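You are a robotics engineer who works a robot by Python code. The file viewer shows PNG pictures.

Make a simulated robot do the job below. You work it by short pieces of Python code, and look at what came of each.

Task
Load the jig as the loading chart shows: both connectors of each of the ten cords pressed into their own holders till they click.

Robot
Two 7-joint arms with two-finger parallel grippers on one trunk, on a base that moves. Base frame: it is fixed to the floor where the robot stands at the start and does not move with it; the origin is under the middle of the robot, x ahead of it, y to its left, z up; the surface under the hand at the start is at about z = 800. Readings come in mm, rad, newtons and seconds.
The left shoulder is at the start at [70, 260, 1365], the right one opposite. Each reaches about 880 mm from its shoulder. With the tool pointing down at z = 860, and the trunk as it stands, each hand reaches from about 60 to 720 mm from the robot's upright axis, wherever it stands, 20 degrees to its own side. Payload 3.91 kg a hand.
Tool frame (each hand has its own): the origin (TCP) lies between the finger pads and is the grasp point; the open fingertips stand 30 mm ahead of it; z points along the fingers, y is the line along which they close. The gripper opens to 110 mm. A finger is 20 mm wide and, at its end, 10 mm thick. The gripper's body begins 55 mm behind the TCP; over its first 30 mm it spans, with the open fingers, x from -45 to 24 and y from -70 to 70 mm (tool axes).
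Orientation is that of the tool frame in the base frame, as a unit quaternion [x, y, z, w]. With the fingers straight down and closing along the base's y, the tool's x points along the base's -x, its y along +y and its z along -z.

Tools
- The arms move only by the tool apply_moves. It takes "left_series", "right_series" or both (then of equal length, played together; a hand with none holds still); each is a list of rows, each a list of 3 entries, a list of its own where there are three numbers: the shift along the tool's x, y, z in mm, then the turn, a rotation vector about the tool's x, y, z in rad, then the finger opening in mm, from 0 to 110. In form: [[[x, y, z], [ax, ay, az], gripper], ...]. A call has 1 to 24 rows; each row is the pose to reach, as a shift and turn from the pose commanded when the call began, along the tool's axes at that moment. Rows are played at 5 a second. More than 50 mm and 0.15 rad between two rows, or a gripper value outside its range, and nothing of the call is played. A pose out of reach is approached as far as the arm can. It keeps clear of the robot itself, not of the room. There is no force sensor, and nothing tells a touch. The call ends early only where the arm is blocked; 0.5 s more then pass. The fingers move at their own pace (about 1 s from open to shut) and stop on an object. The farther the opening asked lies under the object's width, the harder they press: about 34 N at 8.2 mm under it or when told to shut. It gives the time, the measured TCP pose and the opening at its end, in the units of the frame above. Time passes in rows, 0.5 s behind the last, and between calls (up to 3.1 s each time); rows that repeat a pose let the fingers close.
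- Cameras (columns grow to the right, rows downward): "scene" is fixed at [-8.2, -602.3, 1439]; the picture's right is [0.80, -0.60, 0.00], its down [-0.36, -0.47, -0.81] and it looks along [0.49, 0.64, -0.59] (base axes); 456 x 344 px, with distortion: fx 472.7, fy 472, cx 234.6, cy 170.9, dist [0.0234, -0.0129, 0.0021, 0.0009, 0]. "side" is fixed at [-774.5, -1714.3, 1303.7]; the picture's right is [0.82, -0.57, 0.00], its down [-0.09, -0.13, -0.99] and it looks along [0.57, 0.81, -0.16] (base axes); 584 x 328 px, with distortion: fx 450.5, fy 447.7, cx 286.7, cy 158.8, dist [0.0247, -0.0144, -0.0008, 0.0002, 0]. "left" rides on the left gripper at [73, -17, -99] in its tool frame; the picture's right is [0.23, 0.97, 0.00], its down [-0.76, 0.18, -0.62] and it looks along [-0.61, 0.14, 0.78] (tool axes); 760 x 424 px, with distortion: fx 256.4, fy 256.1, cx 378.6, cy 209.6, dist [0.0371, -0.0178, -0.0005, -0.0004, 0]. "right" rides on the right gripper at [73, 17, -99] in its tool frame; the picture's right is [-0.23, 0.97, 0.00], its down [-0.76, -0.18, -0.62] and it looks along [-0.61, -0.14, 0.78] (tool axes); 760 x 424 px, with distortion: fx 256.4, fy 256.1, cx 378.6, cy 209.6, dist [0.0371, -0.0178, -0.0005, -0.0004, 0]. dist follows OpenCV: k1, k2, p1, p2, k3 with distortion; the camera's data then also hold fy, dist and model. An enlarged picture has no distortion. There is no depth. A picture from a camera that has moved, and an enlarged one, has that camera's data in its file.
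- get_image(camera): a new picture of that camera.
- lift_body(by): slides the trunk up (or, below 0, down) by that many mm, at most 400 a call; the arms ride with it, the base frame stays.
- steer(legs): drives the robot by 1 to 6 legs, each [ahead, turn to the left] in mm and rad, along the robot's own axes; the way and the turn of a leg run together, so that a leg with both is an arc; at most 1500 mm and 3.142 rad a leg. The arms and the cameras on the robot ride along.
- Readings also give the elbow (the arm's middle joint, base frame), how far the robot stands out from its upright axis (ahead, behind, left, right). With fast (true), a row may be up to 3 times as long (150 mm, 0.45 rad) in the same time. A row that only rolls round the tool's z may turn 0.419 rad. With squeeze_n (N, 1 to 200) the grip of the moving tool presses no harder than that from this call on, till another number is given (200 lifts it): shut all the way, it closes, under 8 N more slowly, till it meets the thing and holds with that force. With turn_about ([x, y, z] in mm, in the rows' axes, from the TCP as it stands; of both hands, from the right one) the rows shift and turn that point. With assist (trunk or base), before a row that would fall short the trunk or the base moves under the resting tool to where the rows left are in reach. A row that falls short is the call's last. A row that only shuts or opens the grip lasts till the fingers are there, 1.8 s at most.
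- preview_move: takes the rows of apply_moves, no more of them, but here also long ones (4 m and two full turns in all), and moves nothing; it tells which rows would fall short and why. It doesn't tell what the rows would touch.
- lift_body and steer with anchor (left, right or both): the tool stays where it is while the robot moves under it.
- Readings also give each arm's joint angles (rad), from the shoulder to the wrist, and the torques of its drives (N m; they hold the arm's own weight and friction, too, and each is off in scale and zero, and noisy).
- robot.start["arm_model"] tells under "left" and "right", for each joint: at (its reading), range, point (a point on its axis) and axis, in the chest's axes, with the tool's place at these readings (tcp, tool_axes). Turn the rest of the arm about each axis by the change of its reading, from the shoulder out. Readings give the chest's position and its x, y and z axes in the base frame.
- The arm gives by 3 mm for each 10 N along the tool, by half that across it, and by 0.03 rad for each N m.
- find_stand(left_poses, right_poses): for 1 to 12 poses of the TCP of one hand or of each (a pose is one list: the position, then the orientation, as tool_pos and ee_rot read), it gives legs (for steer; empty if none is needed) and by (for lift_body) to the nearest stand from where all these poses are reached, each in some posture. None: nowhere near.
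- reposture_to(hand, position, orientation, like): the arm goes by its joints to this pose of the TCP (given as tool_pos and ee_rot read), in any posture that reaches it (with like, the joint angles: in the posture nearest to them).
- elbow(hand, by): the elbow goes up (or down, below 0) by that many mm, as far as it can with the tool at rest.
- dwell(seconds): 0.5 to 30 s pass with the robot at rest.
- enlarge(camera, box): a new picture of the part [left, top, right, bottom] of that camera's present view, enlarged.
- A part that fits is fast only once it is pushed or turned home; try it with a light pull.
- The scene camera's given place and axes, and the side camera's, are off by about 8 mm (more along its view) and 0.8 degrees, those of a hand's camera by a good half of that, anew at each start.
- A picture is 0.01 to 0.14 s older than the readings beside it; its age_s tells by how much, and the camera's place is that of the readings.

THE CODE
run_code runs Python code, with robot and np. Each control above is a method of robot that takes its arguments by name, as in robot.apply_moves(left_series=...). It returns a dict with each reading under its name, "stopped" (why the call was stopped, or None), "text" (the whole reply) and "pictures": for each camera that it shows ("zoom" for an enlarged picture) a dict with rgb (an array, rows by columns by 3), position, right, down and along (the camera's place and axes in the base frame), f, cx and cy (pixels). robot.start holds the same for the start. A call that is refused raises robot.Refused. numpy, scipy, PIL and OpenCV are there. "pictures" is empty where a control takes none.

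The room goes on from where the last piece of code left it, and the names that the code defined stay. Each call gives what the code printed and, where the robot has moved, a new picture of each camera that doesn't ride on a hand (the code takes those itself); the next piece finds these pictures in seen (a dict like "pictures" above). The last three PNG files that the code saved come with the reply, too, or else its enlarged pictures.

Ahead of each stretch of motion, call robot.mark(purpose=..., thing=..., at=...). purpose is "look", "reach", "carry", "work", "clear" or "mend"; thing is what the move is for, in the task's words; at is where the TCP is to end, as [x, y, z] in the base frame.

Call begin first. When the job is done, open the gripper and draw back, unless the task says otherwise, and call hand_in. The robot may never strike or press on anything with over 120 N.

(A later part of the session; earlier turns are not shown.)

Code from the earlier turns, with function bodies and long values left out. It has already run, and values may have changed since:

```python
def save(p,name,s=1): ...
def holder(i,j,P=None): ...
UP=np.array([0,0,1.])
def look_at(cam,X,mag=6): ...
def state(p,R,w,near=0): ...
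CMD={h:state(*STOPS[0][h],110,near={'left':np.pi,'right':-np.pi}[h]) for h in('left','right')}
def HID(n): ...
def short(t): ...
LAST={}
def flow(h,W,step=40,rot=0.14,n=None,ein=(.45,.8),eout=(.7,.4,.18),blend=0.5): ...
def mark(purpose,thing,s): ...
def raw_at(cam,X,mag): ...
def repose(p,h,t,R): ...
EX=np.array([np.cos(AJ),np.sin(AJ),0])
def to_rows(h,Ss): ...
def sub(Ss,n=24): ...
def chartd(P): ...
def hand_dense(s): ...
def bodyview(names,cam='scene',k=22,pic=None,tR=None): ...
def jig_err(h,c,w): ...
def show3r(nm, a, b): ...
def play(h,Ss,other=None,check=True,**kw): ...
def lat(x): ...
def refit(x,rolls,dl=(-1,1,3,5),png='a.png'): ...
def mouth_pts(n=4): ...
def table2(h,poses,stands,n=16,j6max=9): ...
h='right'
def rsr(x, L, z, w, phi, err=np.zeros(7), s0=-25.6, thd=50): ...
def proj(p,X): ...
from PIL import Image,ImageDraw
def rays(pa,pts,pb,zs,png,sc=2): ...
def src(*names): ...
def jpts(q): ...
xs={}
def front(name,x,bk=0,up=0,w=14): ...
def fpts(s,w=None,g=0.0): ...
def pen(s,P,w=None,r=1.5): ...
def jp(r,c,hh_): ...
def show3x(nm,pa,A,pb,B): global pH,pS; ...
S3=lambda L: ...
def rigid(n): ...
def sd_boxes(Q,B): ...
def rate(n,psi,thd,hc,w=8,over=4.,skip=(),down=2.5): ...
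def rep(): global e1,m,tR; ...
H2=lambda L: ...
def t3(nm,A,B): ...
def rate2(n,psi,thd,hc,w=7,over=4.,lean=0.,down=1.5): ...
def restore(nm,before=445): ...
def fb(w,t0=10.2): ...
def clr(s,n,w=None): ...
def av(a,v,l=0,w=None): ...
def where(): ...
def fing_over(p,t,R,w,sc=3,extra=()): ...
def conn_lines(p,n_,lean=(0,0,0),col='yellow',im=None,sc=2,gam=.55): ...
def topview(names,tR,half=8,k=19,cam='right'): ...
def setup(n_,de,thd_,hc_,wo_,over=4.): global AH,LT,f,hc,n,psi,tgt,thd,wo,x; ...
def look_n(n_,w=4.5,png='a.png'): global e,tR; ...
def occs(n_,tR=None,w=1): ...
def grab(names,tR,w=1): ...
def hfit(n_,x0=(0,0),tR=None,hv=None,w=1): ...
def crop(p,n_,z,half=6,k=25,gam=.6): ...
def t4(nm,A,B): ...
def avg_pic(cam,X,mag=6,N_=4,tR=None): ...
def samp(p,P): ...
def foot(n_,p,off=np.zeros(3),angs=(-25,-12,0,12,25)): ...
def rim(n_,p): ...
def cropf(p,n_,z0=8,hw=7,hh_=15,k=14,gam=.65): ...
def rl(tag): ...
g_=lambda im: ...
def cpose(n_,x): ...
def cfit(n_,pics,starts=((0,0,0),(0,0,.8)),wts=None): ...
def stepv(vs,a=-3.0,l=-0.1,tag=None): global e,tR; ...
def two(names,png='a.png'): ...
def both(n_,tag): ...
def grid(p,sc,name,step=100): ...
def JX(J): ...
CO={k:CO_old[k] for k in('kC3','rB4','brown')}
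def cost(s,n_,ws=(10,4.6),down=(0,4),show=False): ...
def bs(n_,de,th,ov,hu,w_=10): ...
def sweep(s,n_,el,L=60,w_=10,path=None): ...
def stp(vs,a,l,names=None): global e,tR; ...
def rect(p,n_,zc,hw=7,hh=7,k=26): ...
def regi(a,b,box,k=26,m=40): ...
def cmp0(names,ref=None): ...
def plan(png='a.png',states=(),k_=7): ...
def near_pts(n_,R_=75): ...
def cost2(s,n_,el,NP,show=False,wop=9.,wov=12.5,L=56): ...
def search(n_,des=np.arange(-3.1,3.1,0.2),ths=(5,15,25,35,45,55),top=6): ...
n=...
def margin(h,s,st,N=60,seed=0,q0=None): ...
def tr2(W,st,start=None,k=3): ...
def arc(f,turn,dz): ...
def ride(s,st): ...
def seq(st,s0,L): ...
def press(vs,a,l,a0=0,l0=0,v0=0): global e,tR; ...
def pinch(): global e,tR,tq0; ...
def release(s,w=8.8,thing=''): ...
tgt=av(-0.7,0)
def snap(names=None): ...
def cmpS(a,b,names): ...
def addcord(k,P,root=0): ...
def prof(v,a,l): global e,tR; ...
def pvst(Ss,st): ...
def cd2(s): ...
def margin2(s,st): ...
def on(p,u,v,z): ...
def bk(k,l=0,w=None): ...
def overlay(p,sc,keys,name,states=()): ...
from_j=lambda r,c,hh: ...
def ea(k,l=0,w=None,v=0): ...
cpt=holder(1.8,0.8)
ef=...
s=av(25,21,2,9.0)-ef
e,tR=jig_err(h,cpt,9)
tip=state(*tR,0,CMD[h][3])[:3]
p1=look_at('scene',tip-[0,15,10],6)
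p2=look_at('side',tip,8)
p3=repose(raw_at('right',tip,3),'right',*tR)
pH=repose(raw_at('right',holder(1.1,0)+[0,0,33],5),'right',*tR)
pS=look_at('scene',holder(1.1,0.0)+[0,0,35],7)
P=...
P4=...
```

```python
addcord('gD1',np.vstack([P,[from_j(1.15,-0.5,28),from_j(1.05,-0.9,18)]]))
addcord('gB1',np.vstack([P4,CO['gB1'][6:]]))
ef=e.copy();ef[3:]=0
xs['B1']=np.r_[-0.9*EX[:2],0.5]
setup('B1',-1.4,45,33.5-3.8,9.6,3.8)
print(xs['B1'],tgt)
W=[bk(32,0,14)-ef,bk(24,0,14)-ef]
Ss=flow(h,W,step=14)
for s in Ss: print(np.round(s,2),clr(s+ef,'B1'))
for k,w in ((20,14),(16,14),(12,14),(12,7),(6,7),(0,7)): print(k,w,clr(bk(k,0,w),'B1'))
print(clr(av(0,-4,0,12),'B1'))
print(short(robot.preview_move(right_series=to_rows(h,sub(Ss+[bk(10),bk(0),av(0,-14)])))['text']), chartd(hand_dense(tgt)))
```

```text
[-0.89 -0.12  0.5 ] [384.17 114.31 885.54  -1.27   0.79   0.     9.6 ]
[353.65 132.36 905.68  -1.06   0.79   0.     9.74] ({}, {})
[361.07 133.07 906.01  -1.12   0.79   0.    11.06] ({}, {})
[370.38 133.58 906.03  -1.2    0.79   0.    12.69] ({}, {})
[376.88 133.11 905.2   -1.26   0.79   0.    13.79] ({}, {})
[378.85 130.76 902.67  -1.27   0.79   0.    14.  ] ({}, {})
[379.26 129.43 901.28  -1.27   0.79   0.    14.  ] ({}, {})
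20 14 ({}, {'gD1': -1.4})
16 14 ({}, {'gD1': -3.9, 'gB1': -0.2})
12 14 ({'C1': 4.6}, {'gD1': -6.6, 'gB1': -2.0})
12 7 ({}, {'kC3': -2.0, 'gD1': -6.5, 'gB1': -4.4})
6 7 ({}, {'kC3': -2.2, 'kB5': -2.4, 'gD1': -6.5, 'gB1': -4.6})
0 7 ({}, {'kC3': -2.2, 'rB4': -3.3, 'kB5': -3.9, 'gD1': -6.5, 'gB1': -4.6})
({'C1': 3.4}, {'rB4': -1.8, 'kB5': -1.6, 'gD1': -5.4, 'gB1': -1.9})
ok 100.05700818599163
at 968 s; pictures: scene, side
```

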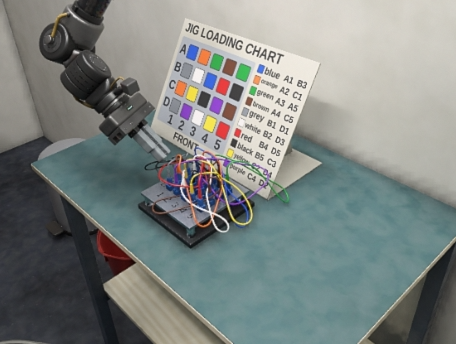

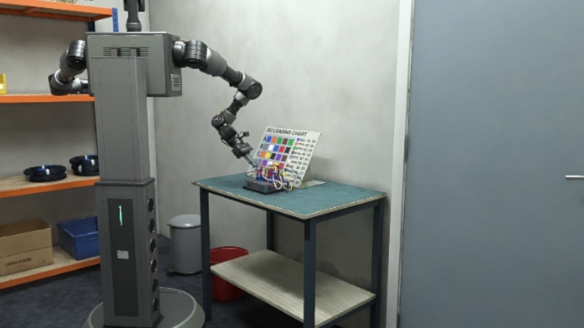

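```python
W=[bk(31,0,14)-ef,bk(21,0,14)-ef]
mark('reach','B1 connector of the grey cord',tgt)
play(h,flow(h,W,step=13))
cpt=holder(1.2,0.8)
e,tR=jig_err(h,cpt,14);d=where()
pH=repose(raw_at('right',holder(1.1,0)+[0,0,33],4.5),'right',*tR);save(pH,'a.png',2)
pS=look_at('scene',holder(1.1,0.0)+[0,0,35],7);save(pS,'b.png',2.4)
```

```text
t=969.1 right tip [380.27 127.81 899.28] err [0.38 0.4  0.12] [-0.0035, -0.0022, -0.0061] w 13.9 q [ 1.25  0.65 -2.47  1.72 -1.32 -0.29  1.82] chest 1428.0
jig fit [40] 0.29 err [-0.07  1.33  1.09] [-0.004, -0.0026, -0.0043]
tool at a 15.06 v 14.71 left 0.11
at 969 s; pictures: scene, side, a.png, b.png
```

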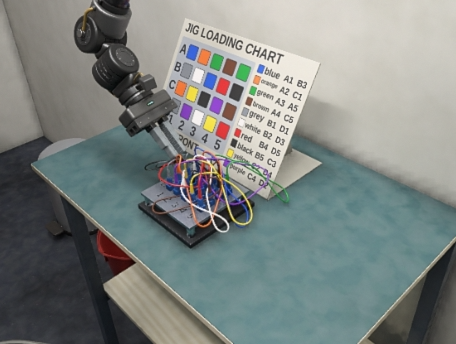

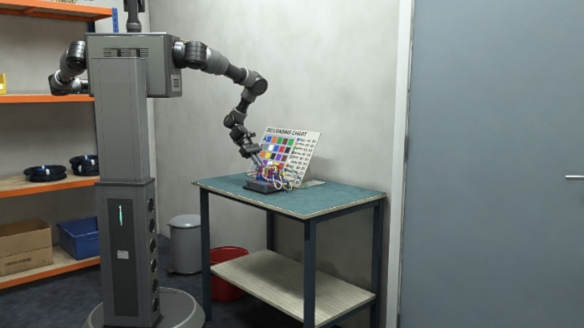

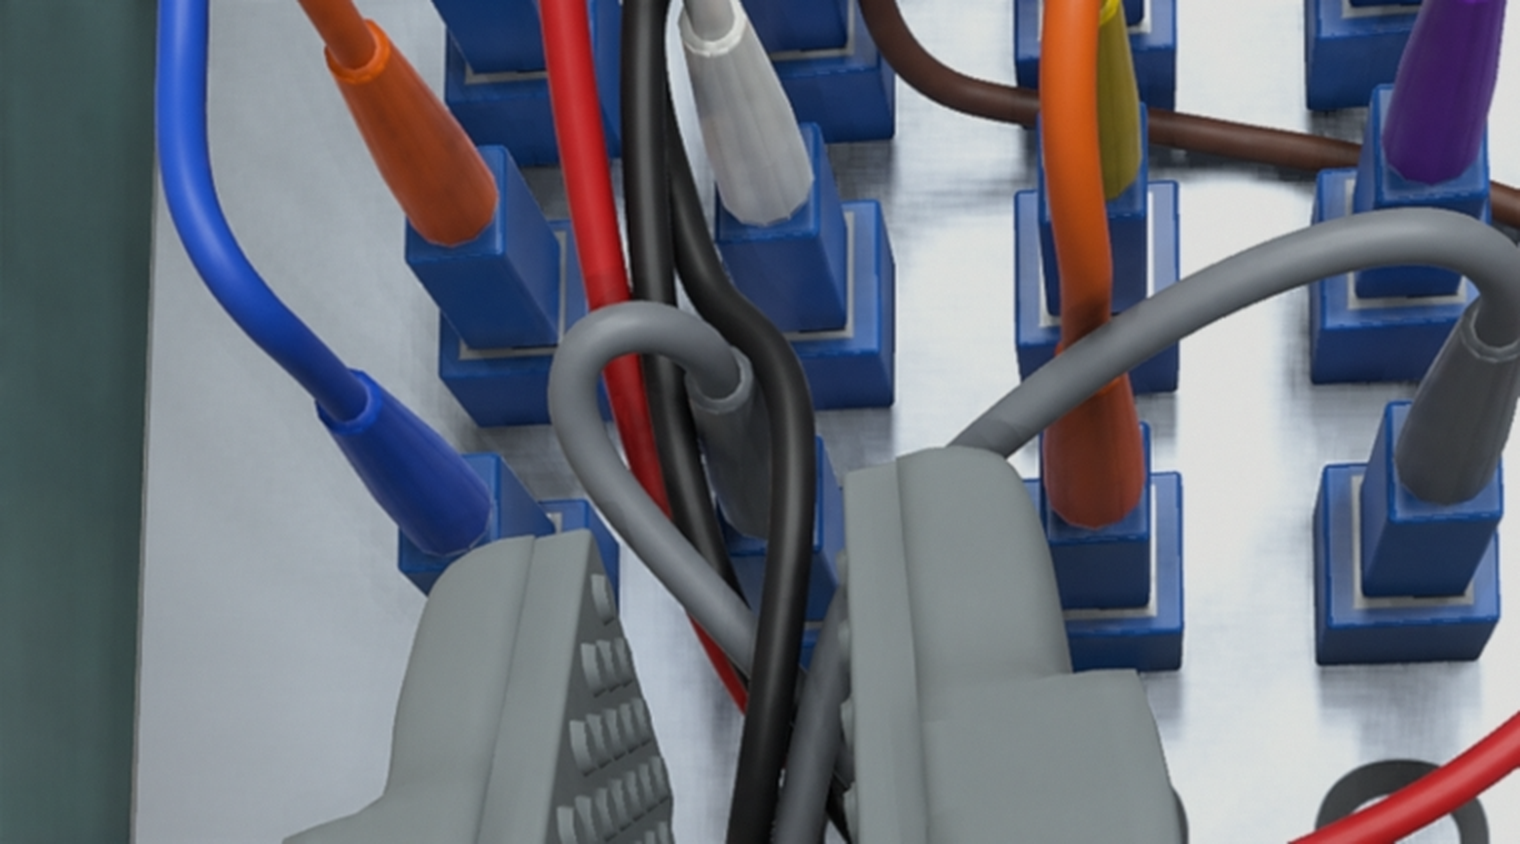

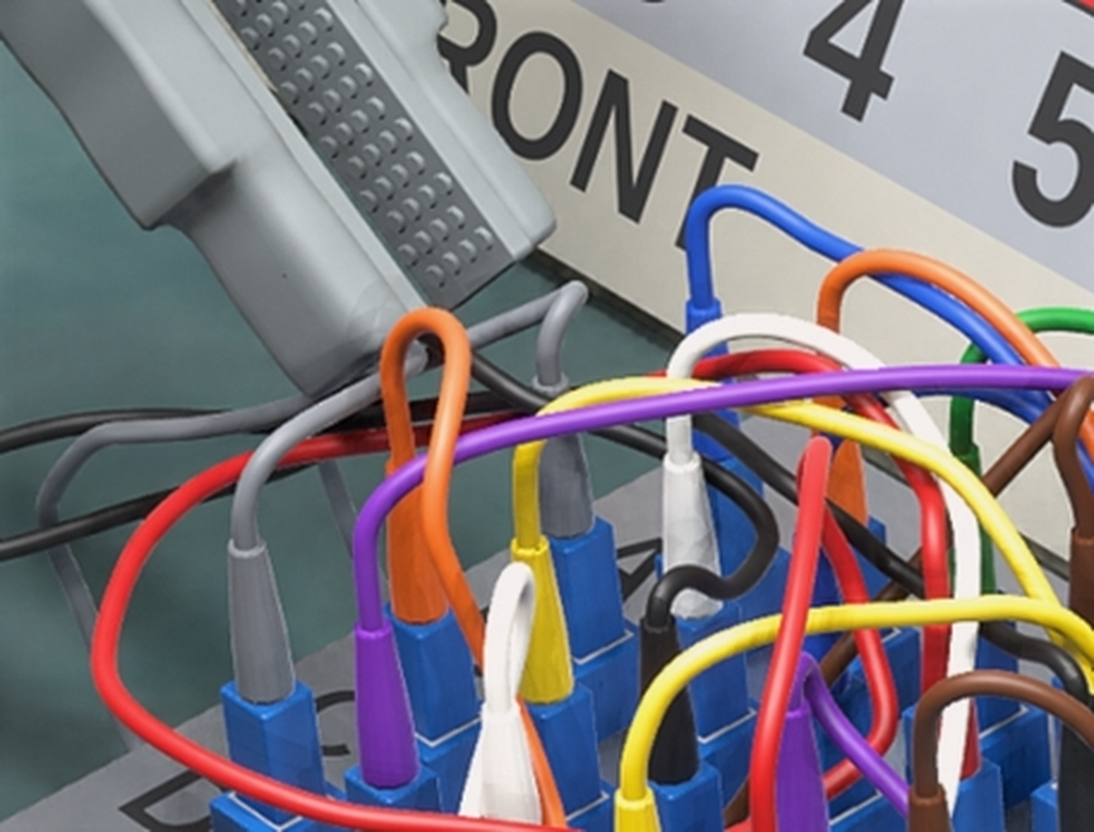

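```python
ef=e.copy();ef[3:]=0
play(h,[bk(18,0,14)-ef,bk(15,0,14)-ef,bk(12.5,0,14)-ef,bk(11,0,7.5)-ef,bk(10,0,7.5)-ef],check=False)
e,tR=jig_err(h,cpt,8);d=where()
pH=repose(raw_at('right',holder(1.1,0)+[0,0,33],4.5),'right',*tR);save(pH,'a.png',2)
pS=look_at('scene',holder(1.1,0.0)+[0,0,35],7);save(pS,'b.png',2.4)
```

```text
t=970.6 right tip [382.24 121.65 893.78] err [0.09 1.91 2.26] [-0.0064, -0.0031, -0.0039] w 7.7 q [ 1.24  0.66 -2.48  1.7  -1.3  -0.3   1.8 ] chest 1428.0
jig fit [32] 0.21 err [-0.67  1.57  1.98] [-0.0054, -0.0042, -0.0033]
tool at a 7.48 v 7.96 left -0.50
at 971 s; pictures: scene, side, a.png, b.png
```

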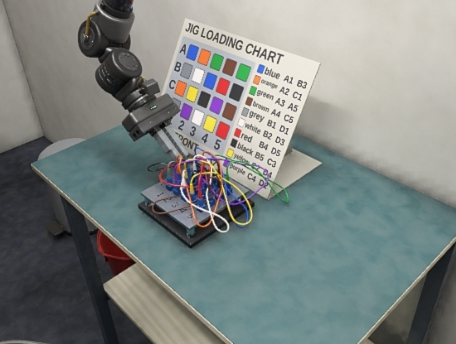

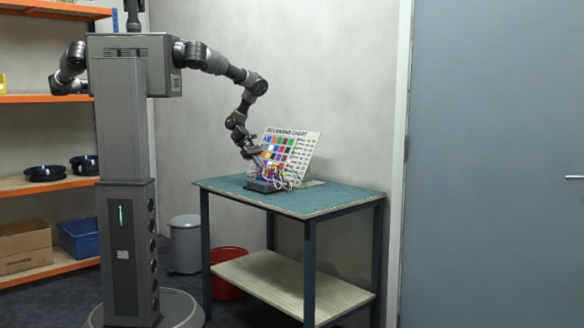

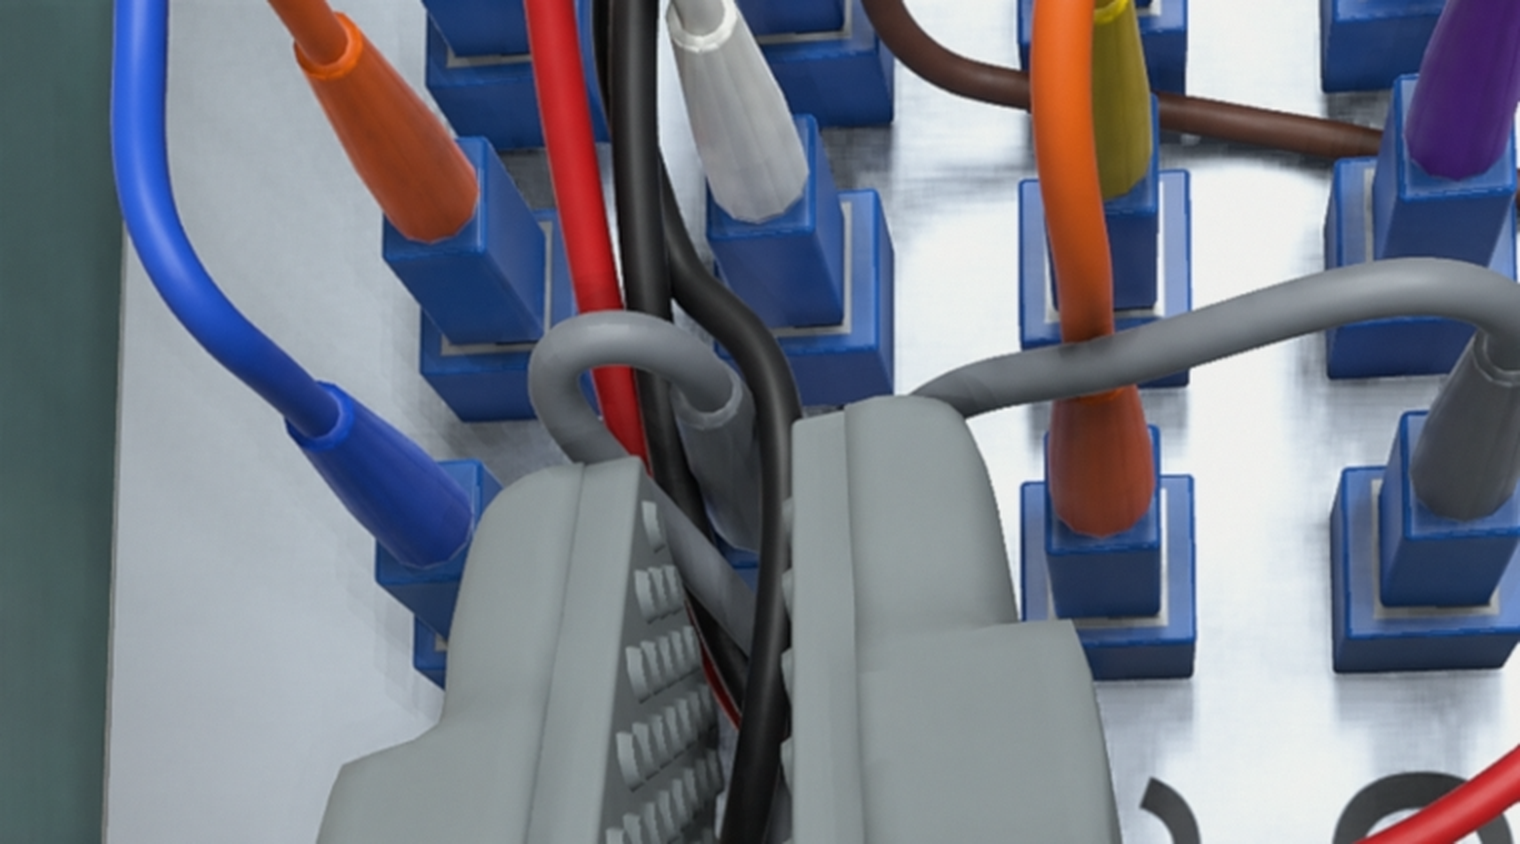

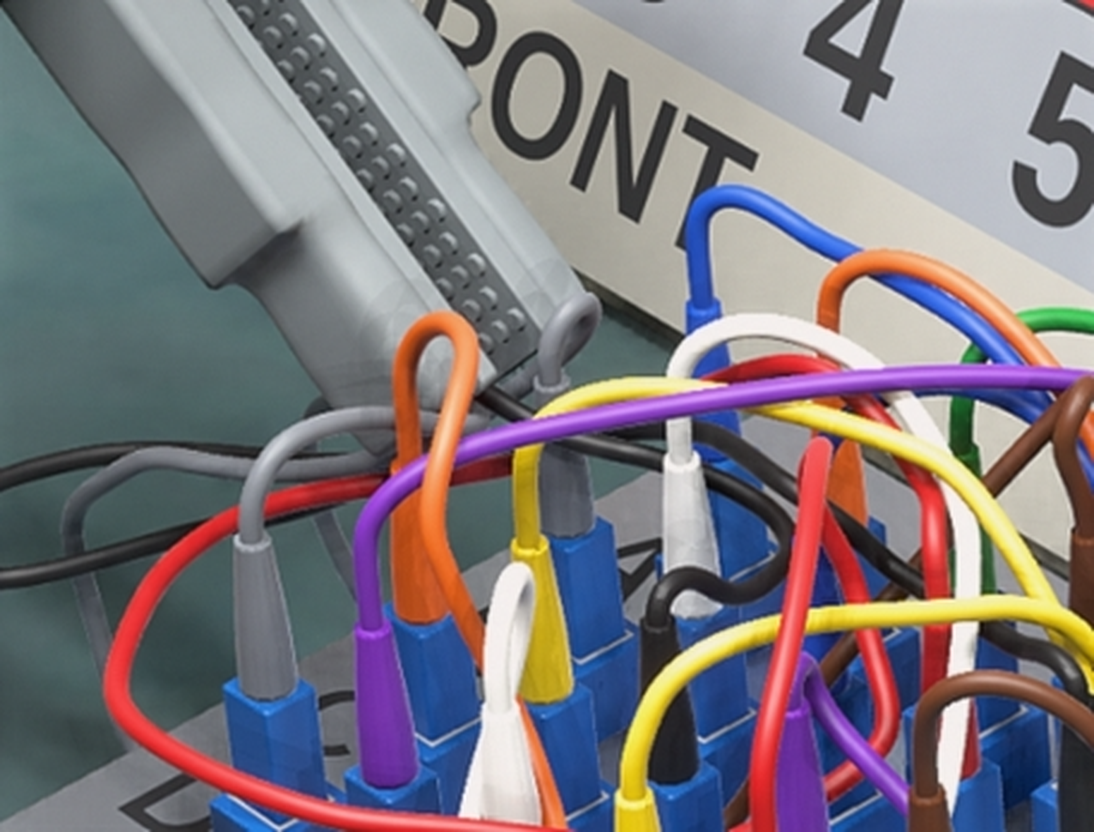

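```python
ef=e.copy();ef[3:]=0
play(h,[av(6.2,4.5,0,7.5)-ef,av(4,1.8,0,7.5)-ef,av(1.8,0.4,0,7.5)-ef,av(0.3,0,0,7.5)-ef],check=False)
e,tR=jig_err(h,cpt,8);d=where()
NT=['B1','A1','C1','D1','B2'];TV=[topview(NT,tR)];BV=[bodyview([n])]
pH=repose(raw_at('right',holder(1.1,0)+[0,0,33],5.5),'right',*tR);save(pH,'a.png',2)
pS=look_at('scene',holder(1.1,0.0)+[0,0,30],8);save(pS,'b.png',2.4)
Image.fromarray(TV[0]).save('c.png')
```

```text
t=971.7 right tip [384.03 114.43 886.08] err [-0.73  1.4   2.52] [-0.0029, -0.0007, -0.0034] w 7.9 q [ 1.22  0.67 -2.48  1.67 -1.28 -0.32  1.78] chest 1428.0
jig fit [30] 0.27 err [-1.65  1.81  2.71] [-0.0031, -0.0015, -0.0027]
tool at a 0.82 v 0.73 left -0.86
at 972 s; pictures: scene, side, a.png, b.png, c.png
```

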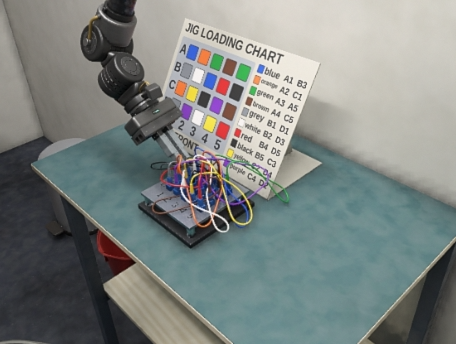

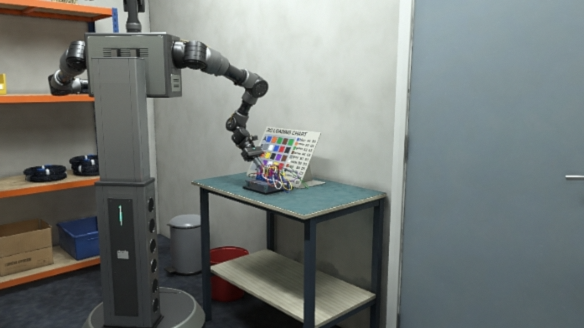

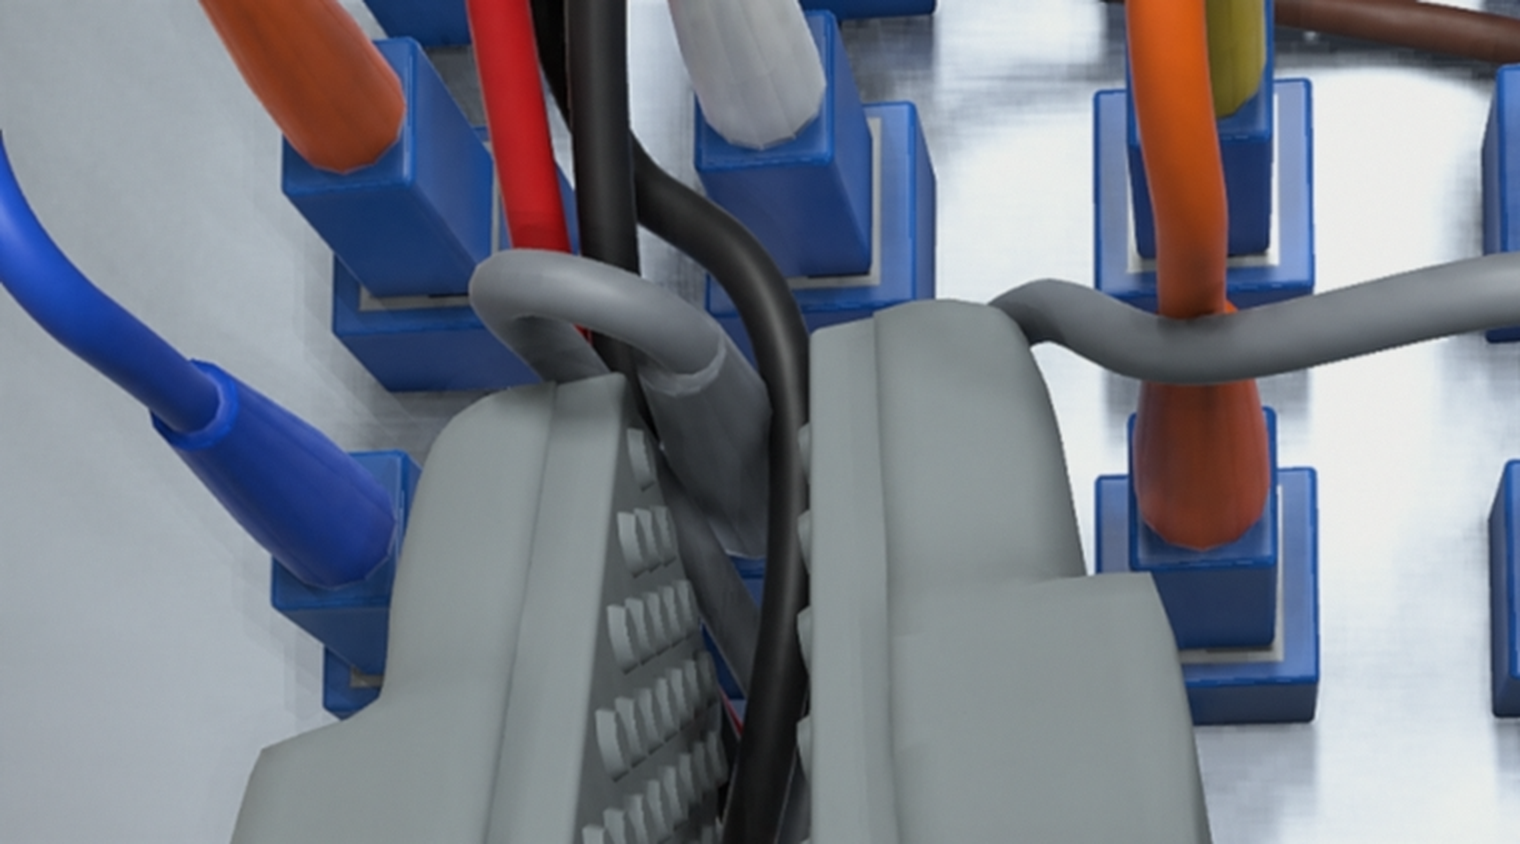

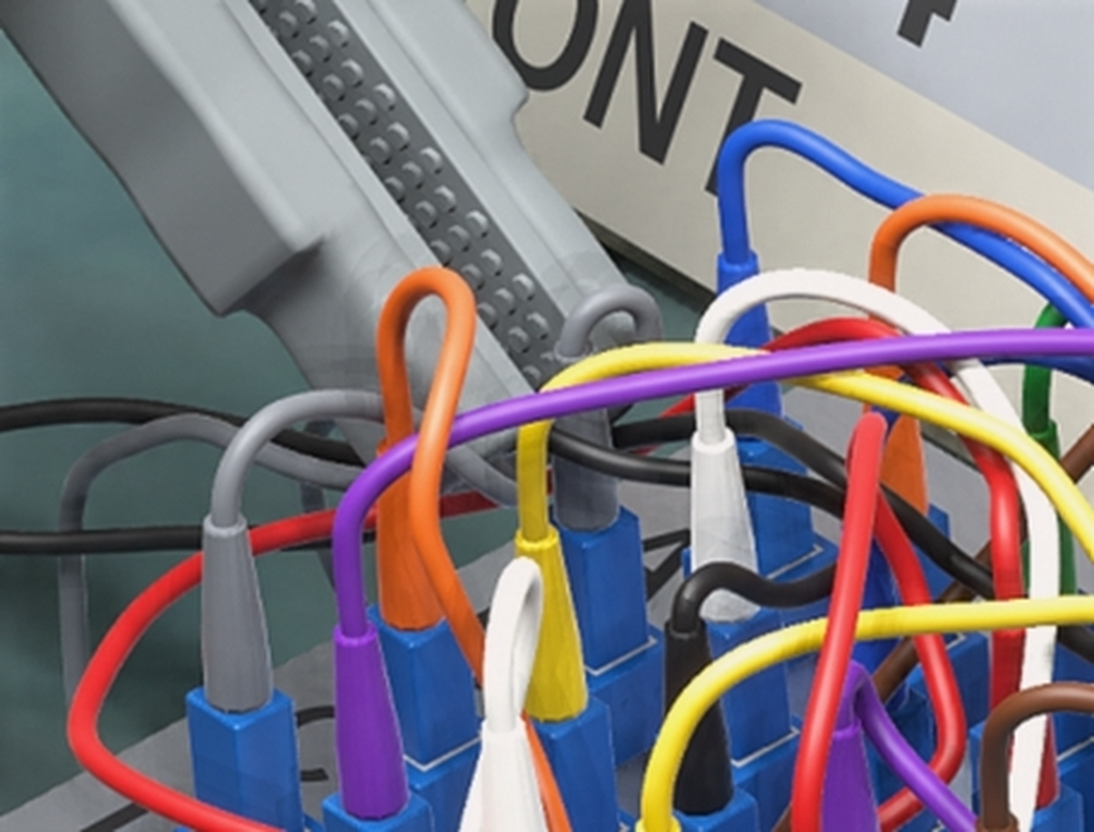

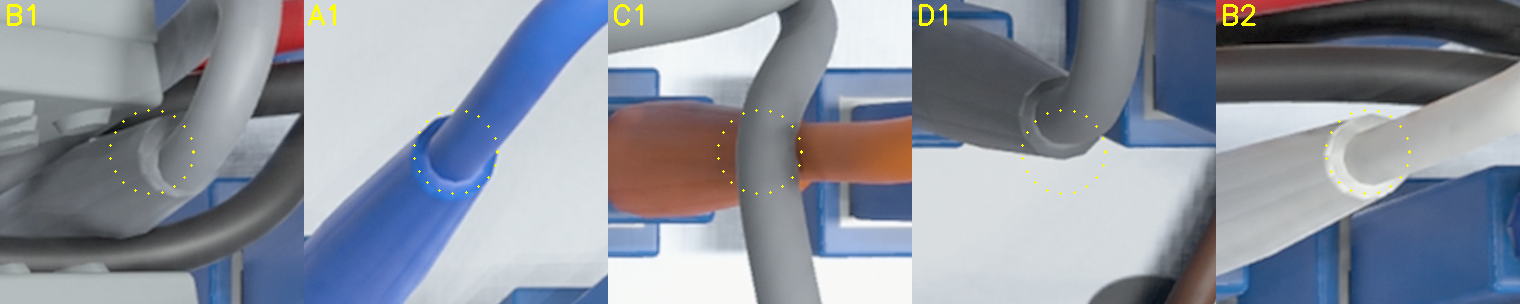

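```python
P3=show3r('kC3',[(680,215),(740,250),(780,320),(790,400),(790,470),(790,540)],np.array([(830,500),(760,485),(690,475),(630,468),(580,452),(550,432),(535,415),(520,395)])*1.25)
t_,R_=tR
print(np.round((P3-t_)@R_,1))
H=holder(*HID('B1'));print(np.round((np.array([H+z*UP for z in (25,30,34,38.7)])-t_)@R_,1))
p1=look_at('scene',H+30*UP,16);save(p1,'a.png',2.4)
p2=look_at('side',H+30*UP,16);save(p2,'b.png',2.4)
Image.fromarray(np.hstack([bodyview(['B1','C1','D1'])])).save('c.png')
```

```text
kC3 [[0.91, 1.53, 27.21, 0.04], [1.05, 1.42, 28.35, 0.01], [1.14, 1.25, 29.23, 0.01], [1.17, 1.07, 29.9, 0.0], [1.19, 0.89, 32.69, 0.05], [1.18, 0.76, 31.0, 1.4]]
[[11.8 -1.7 42.4]
 [10.5  1.2 39.4]
 [ 7.9  2.7 35.7]
 [ 5.3  2.6 32.1]
 [ 4.1  2.4 27. ]
 [ 0.8  1.6 26.1]]
[[ 1.1 -1.6 34.9]
 [ 4.6 -1.6 31.3]
 [ 7.5 -1.6 28.5]
 [10.8 -1.6 25.1]]
at 972 s; pictures: a.png, b.png, c.png
```

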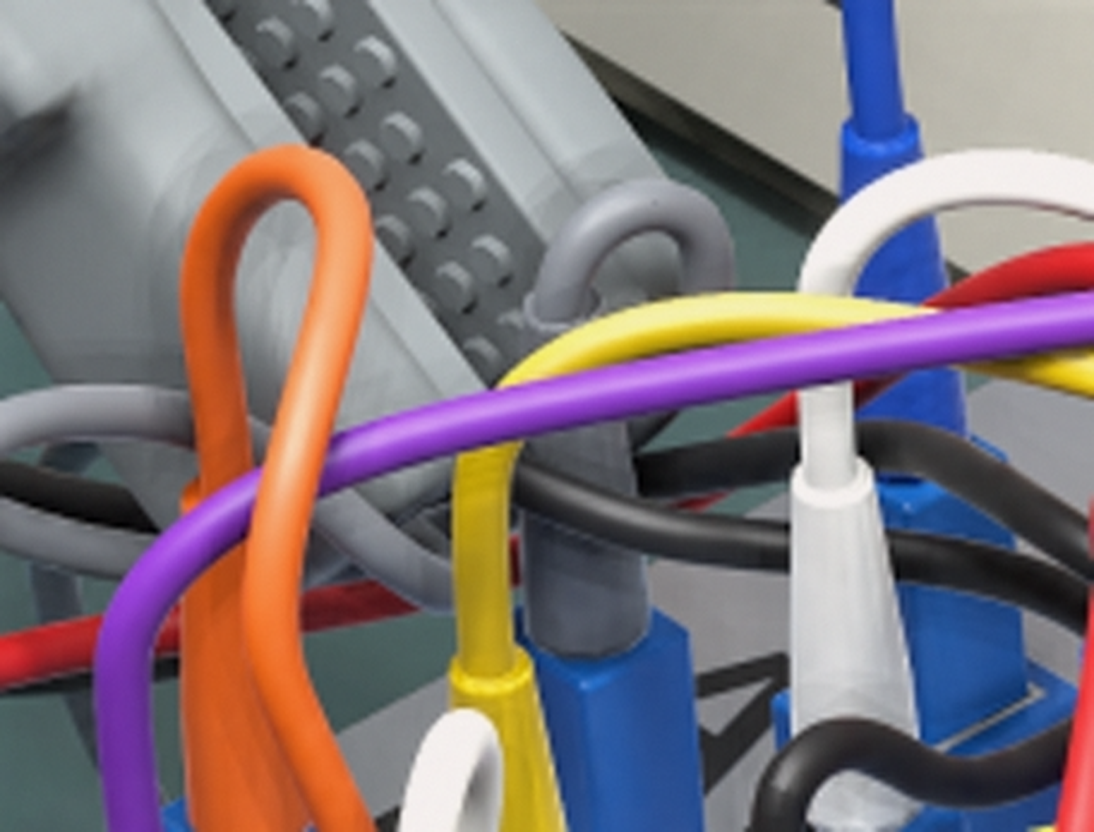

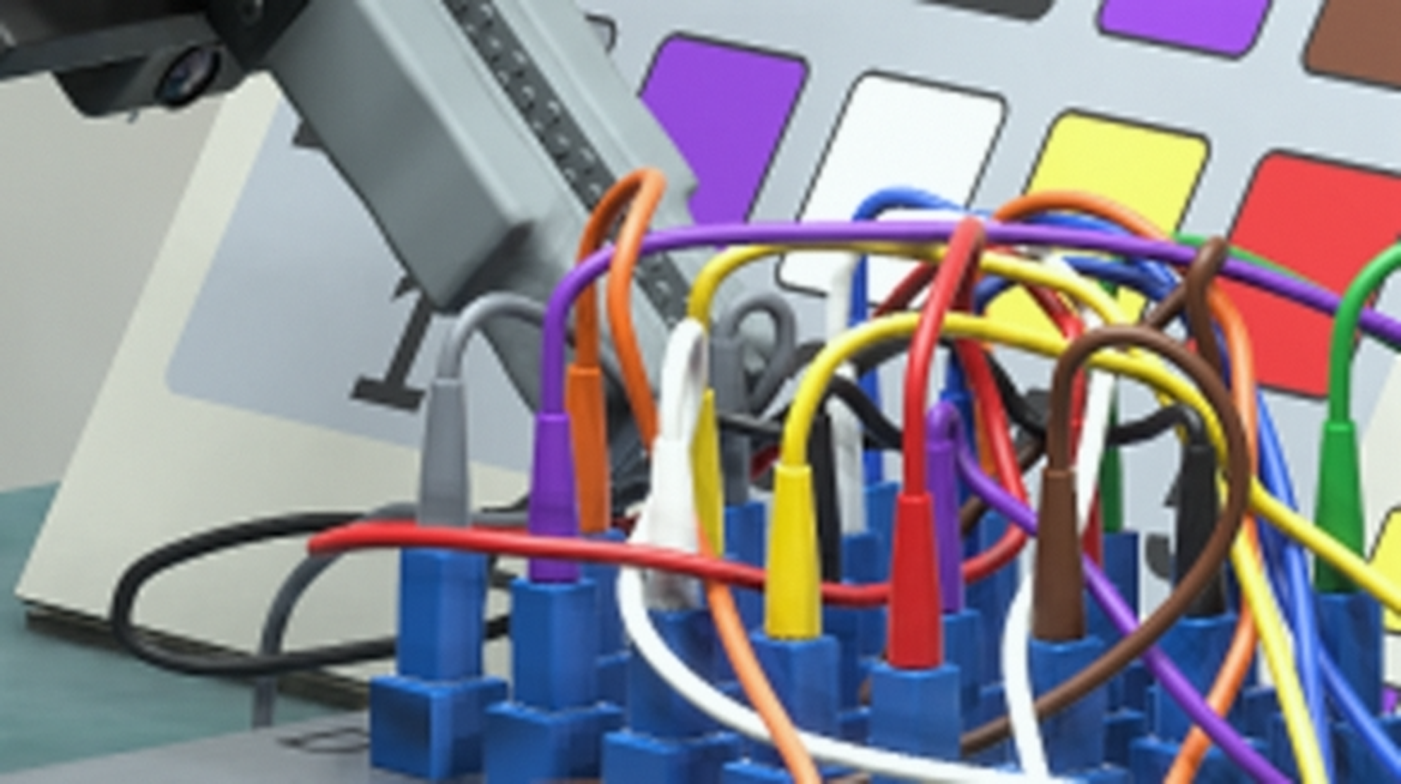

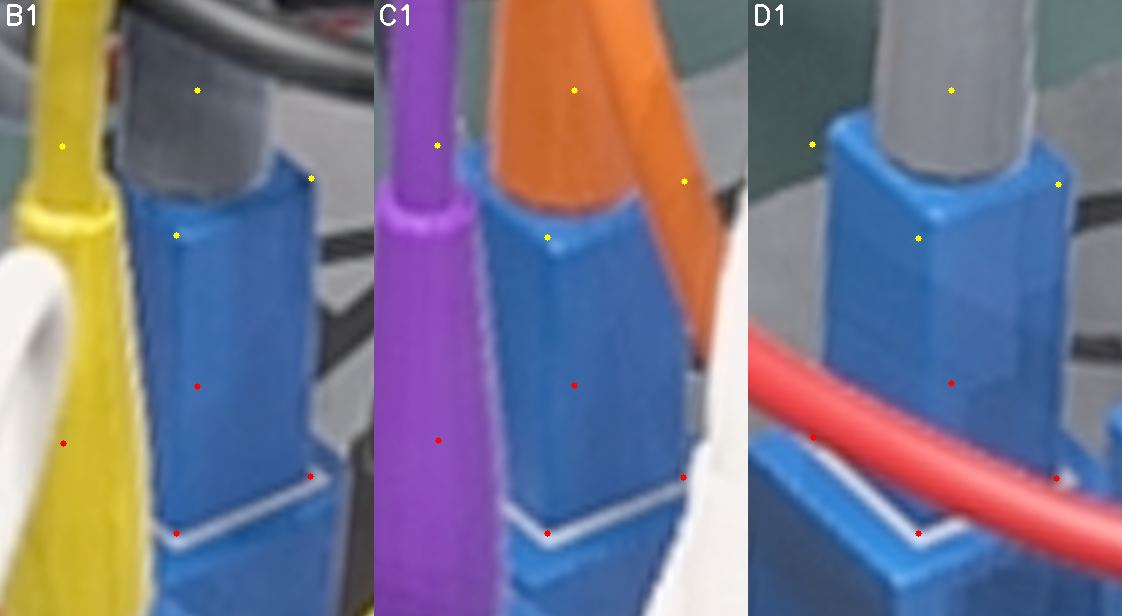

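```python
ef=e.copy();ef[3:]=0
mark('work','B1 connector of the grey cord',av(0,-3,0))
play(h,[av(0.2,3.0,0.3,7.5)-ef,av(0,3.0,0.3,0)-ef],check=False,squeeze_n=200)
play(h,[av(0,3.0,0.3,0)-ef],check=False) if LAST[h+'_gripper_width']>7.2 else None
e,tR=jig_err(h,cpt,5);d=where();tq0=np.array(LAST[h+'_joint torques'])
TV.append(topview(NT,tR));BV.append(bodyview([n]))
pH=repose(raw_at('right',holder(1.1,0)+[0,0,33],5.5),'right',*tR);save(pH,'a.png',2)
p1=look_at('scene',H+30*UP,16);save(p1,'b.png',2)
Image.fromarray(np.vstack(TV)).save('c.png')
```

```text
t=972.4 right tip [383.9  113.8  887.22] err [-2.21  1.22  1.39] [-0.002, -0.0011, -0.0059] w 4.3 q [ 1.22  0.67 -2.48  1.68 -1.28 -0.31  1.78] chest 1427.9
jig fit [29] 0.2 err [-1.84  1.7   1.17] [-0.0028, -0.0022, -0.0049]
tool at a -0.05 v 1.46 left 0.08
at 972 s; pictures: scene, side, a.png, b.png, c.png
```

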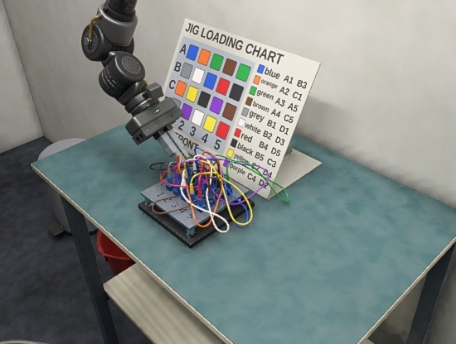

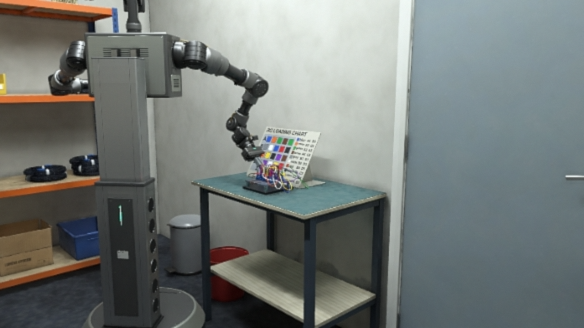

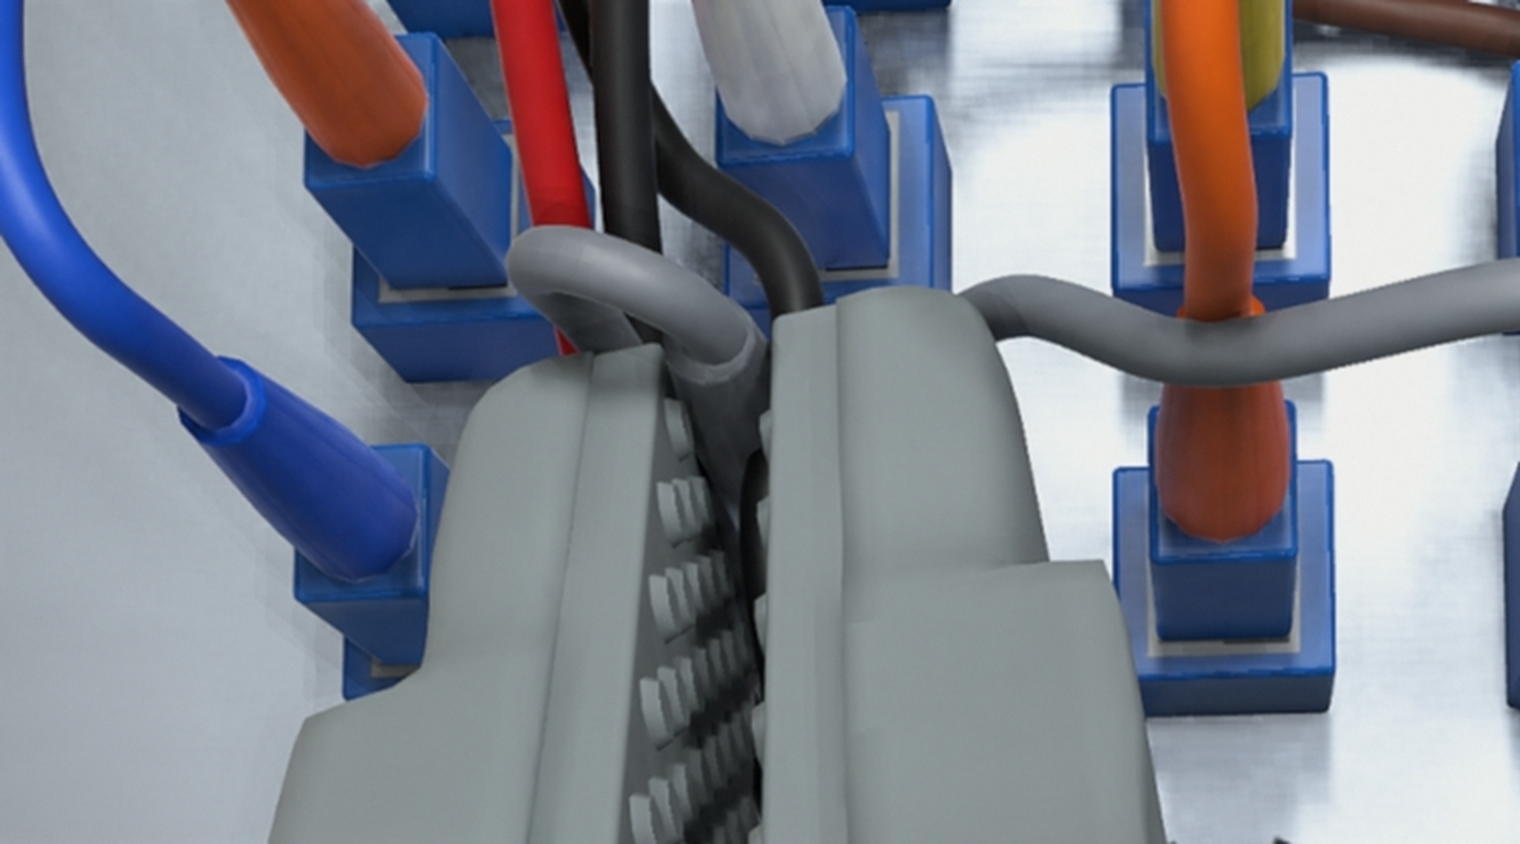

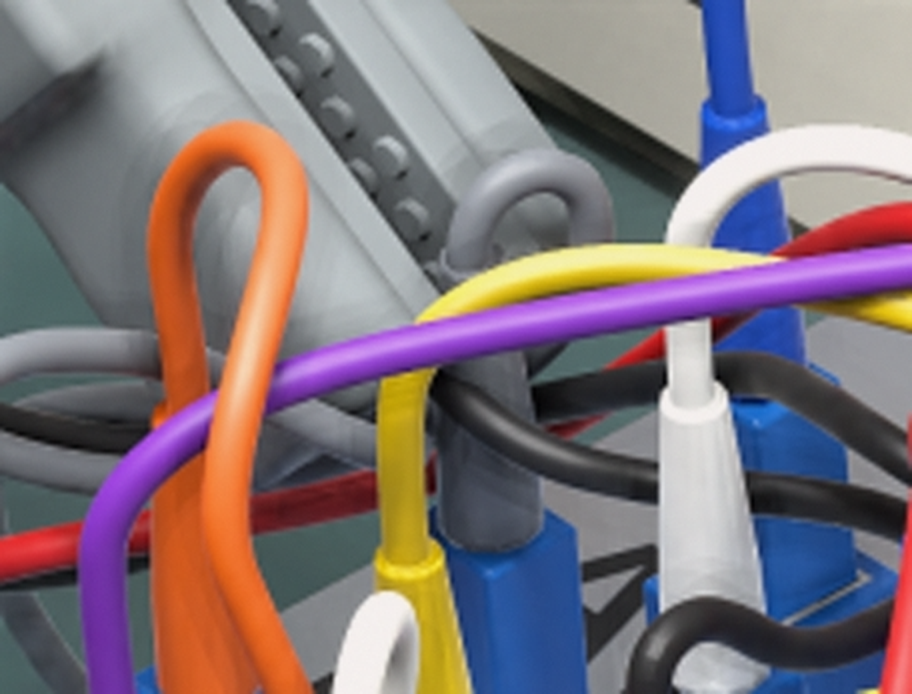

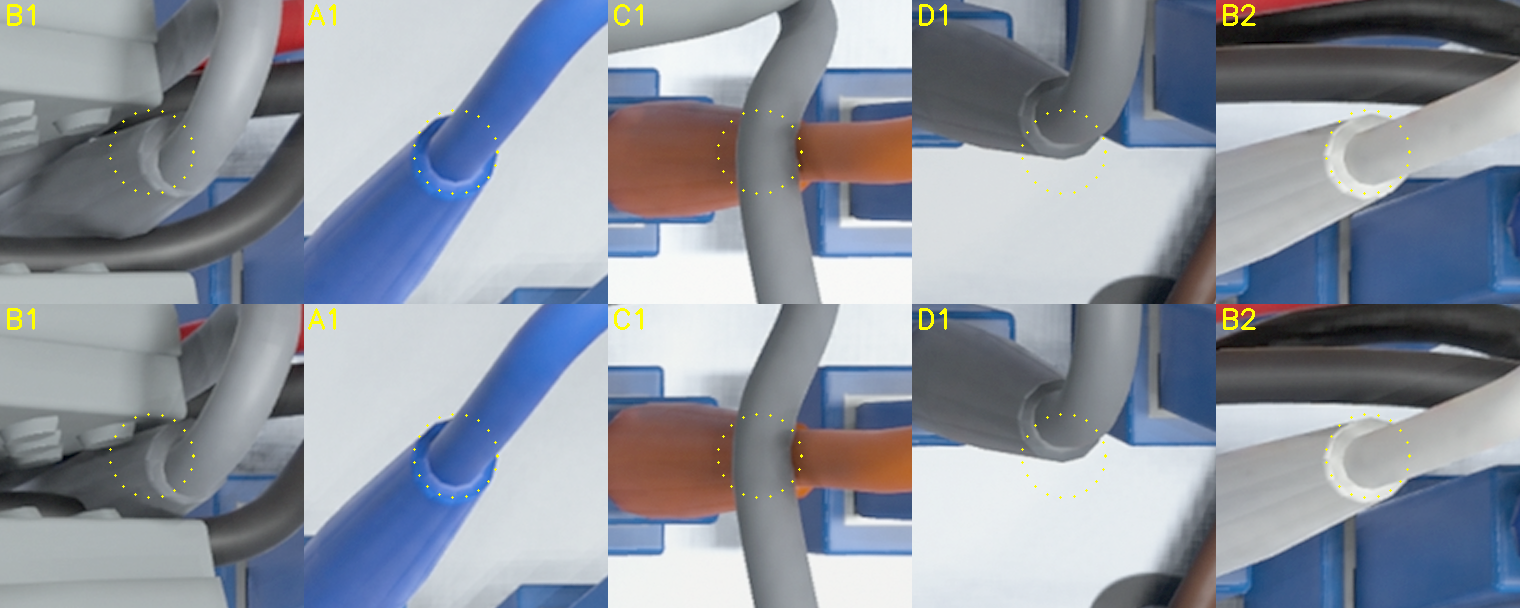

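```python
d=press([0.5,-2,-4.5],0.3,1.2,a0=0,l0=0.3,v0=3)
```

```text
t=973.4 right tip [384.51 113.59 887.04] err [-2.37  0.45  8.71] [-0.0049, 0.0162, -0.0053] w 4.3 q [ 1.18  0.68 -2.42  1.63 -1.33 -0.32  1.75] chest 1429.3
jig fit [23] 0.19 err [-1.7   1.31  8.1 ] [-0.005, 0.0148, -0.0044]
tool at a -0.16 v 0.89 left 1.00
cmd -4.5 tool 0.89 lag 5.39 F [  1.    0.  -17.4]
at 973 s; pictures: scene, side, a.png, b.png
```

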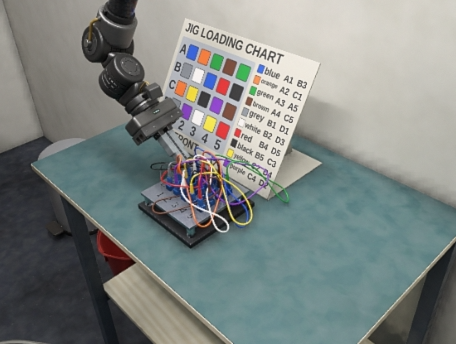

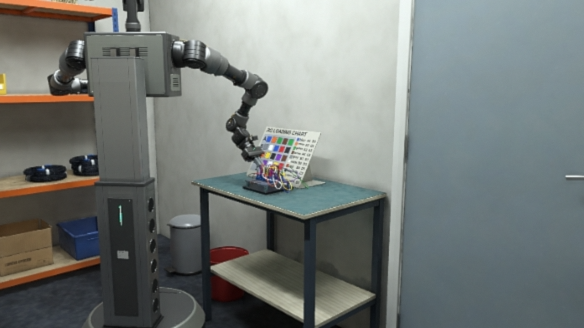

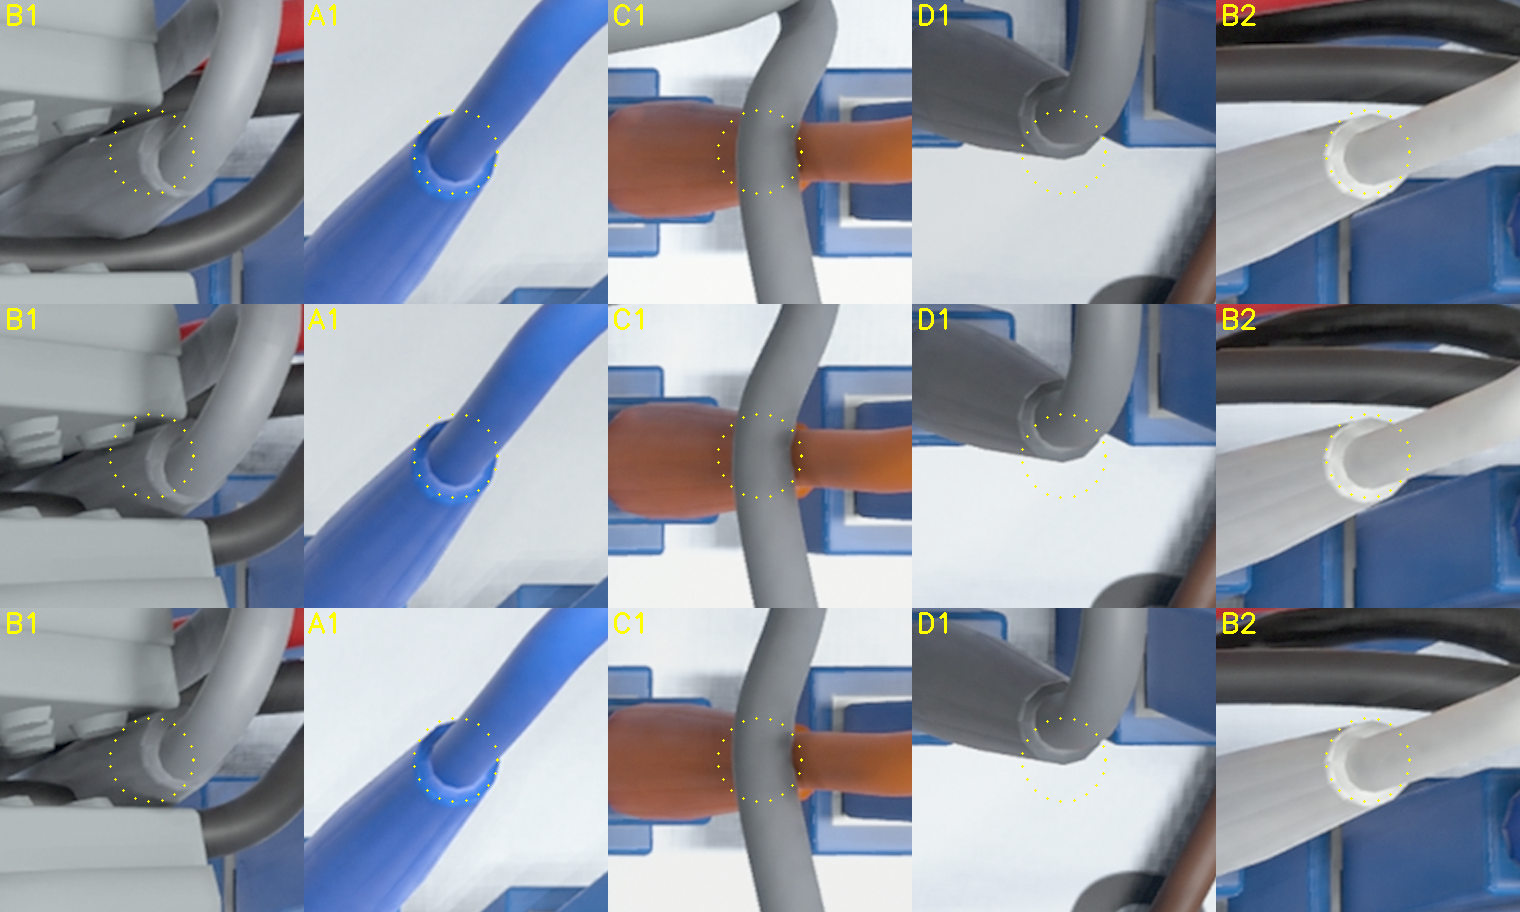

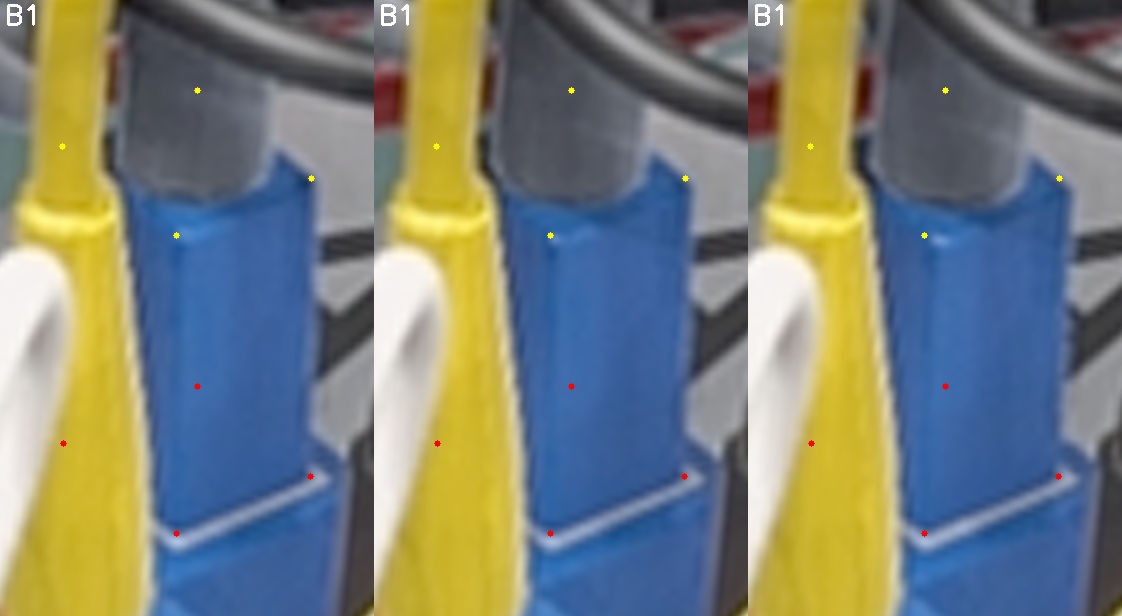

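```python
d=press([-5.5,-7,-8.5],1.7,1.0,a0=0.3,l0=1.2,v0=-4.5)
```

```text
t=974.5 right tip [384.91 114.82 884.1 ] err [-1.36  0.41  9.77] [-0.0015, 0.0244, -0.0043] w 4.2 q [ 1.17  0.67 -2.42  1.62 -1.33 -0.32  1.75] chest 1428.8
jig fit [22] 0.26 err [-1.94  0.35  9.83] [-0.003, 0.022, -0.0033]
tool at a 0.39 v -1.38 left 0.29
cmd -8.5 tool -1.38 lag 7.12 F [ -0.4   1.4 -23.7]
at 975 s; pictures: scene, side, a.png, b.png
```

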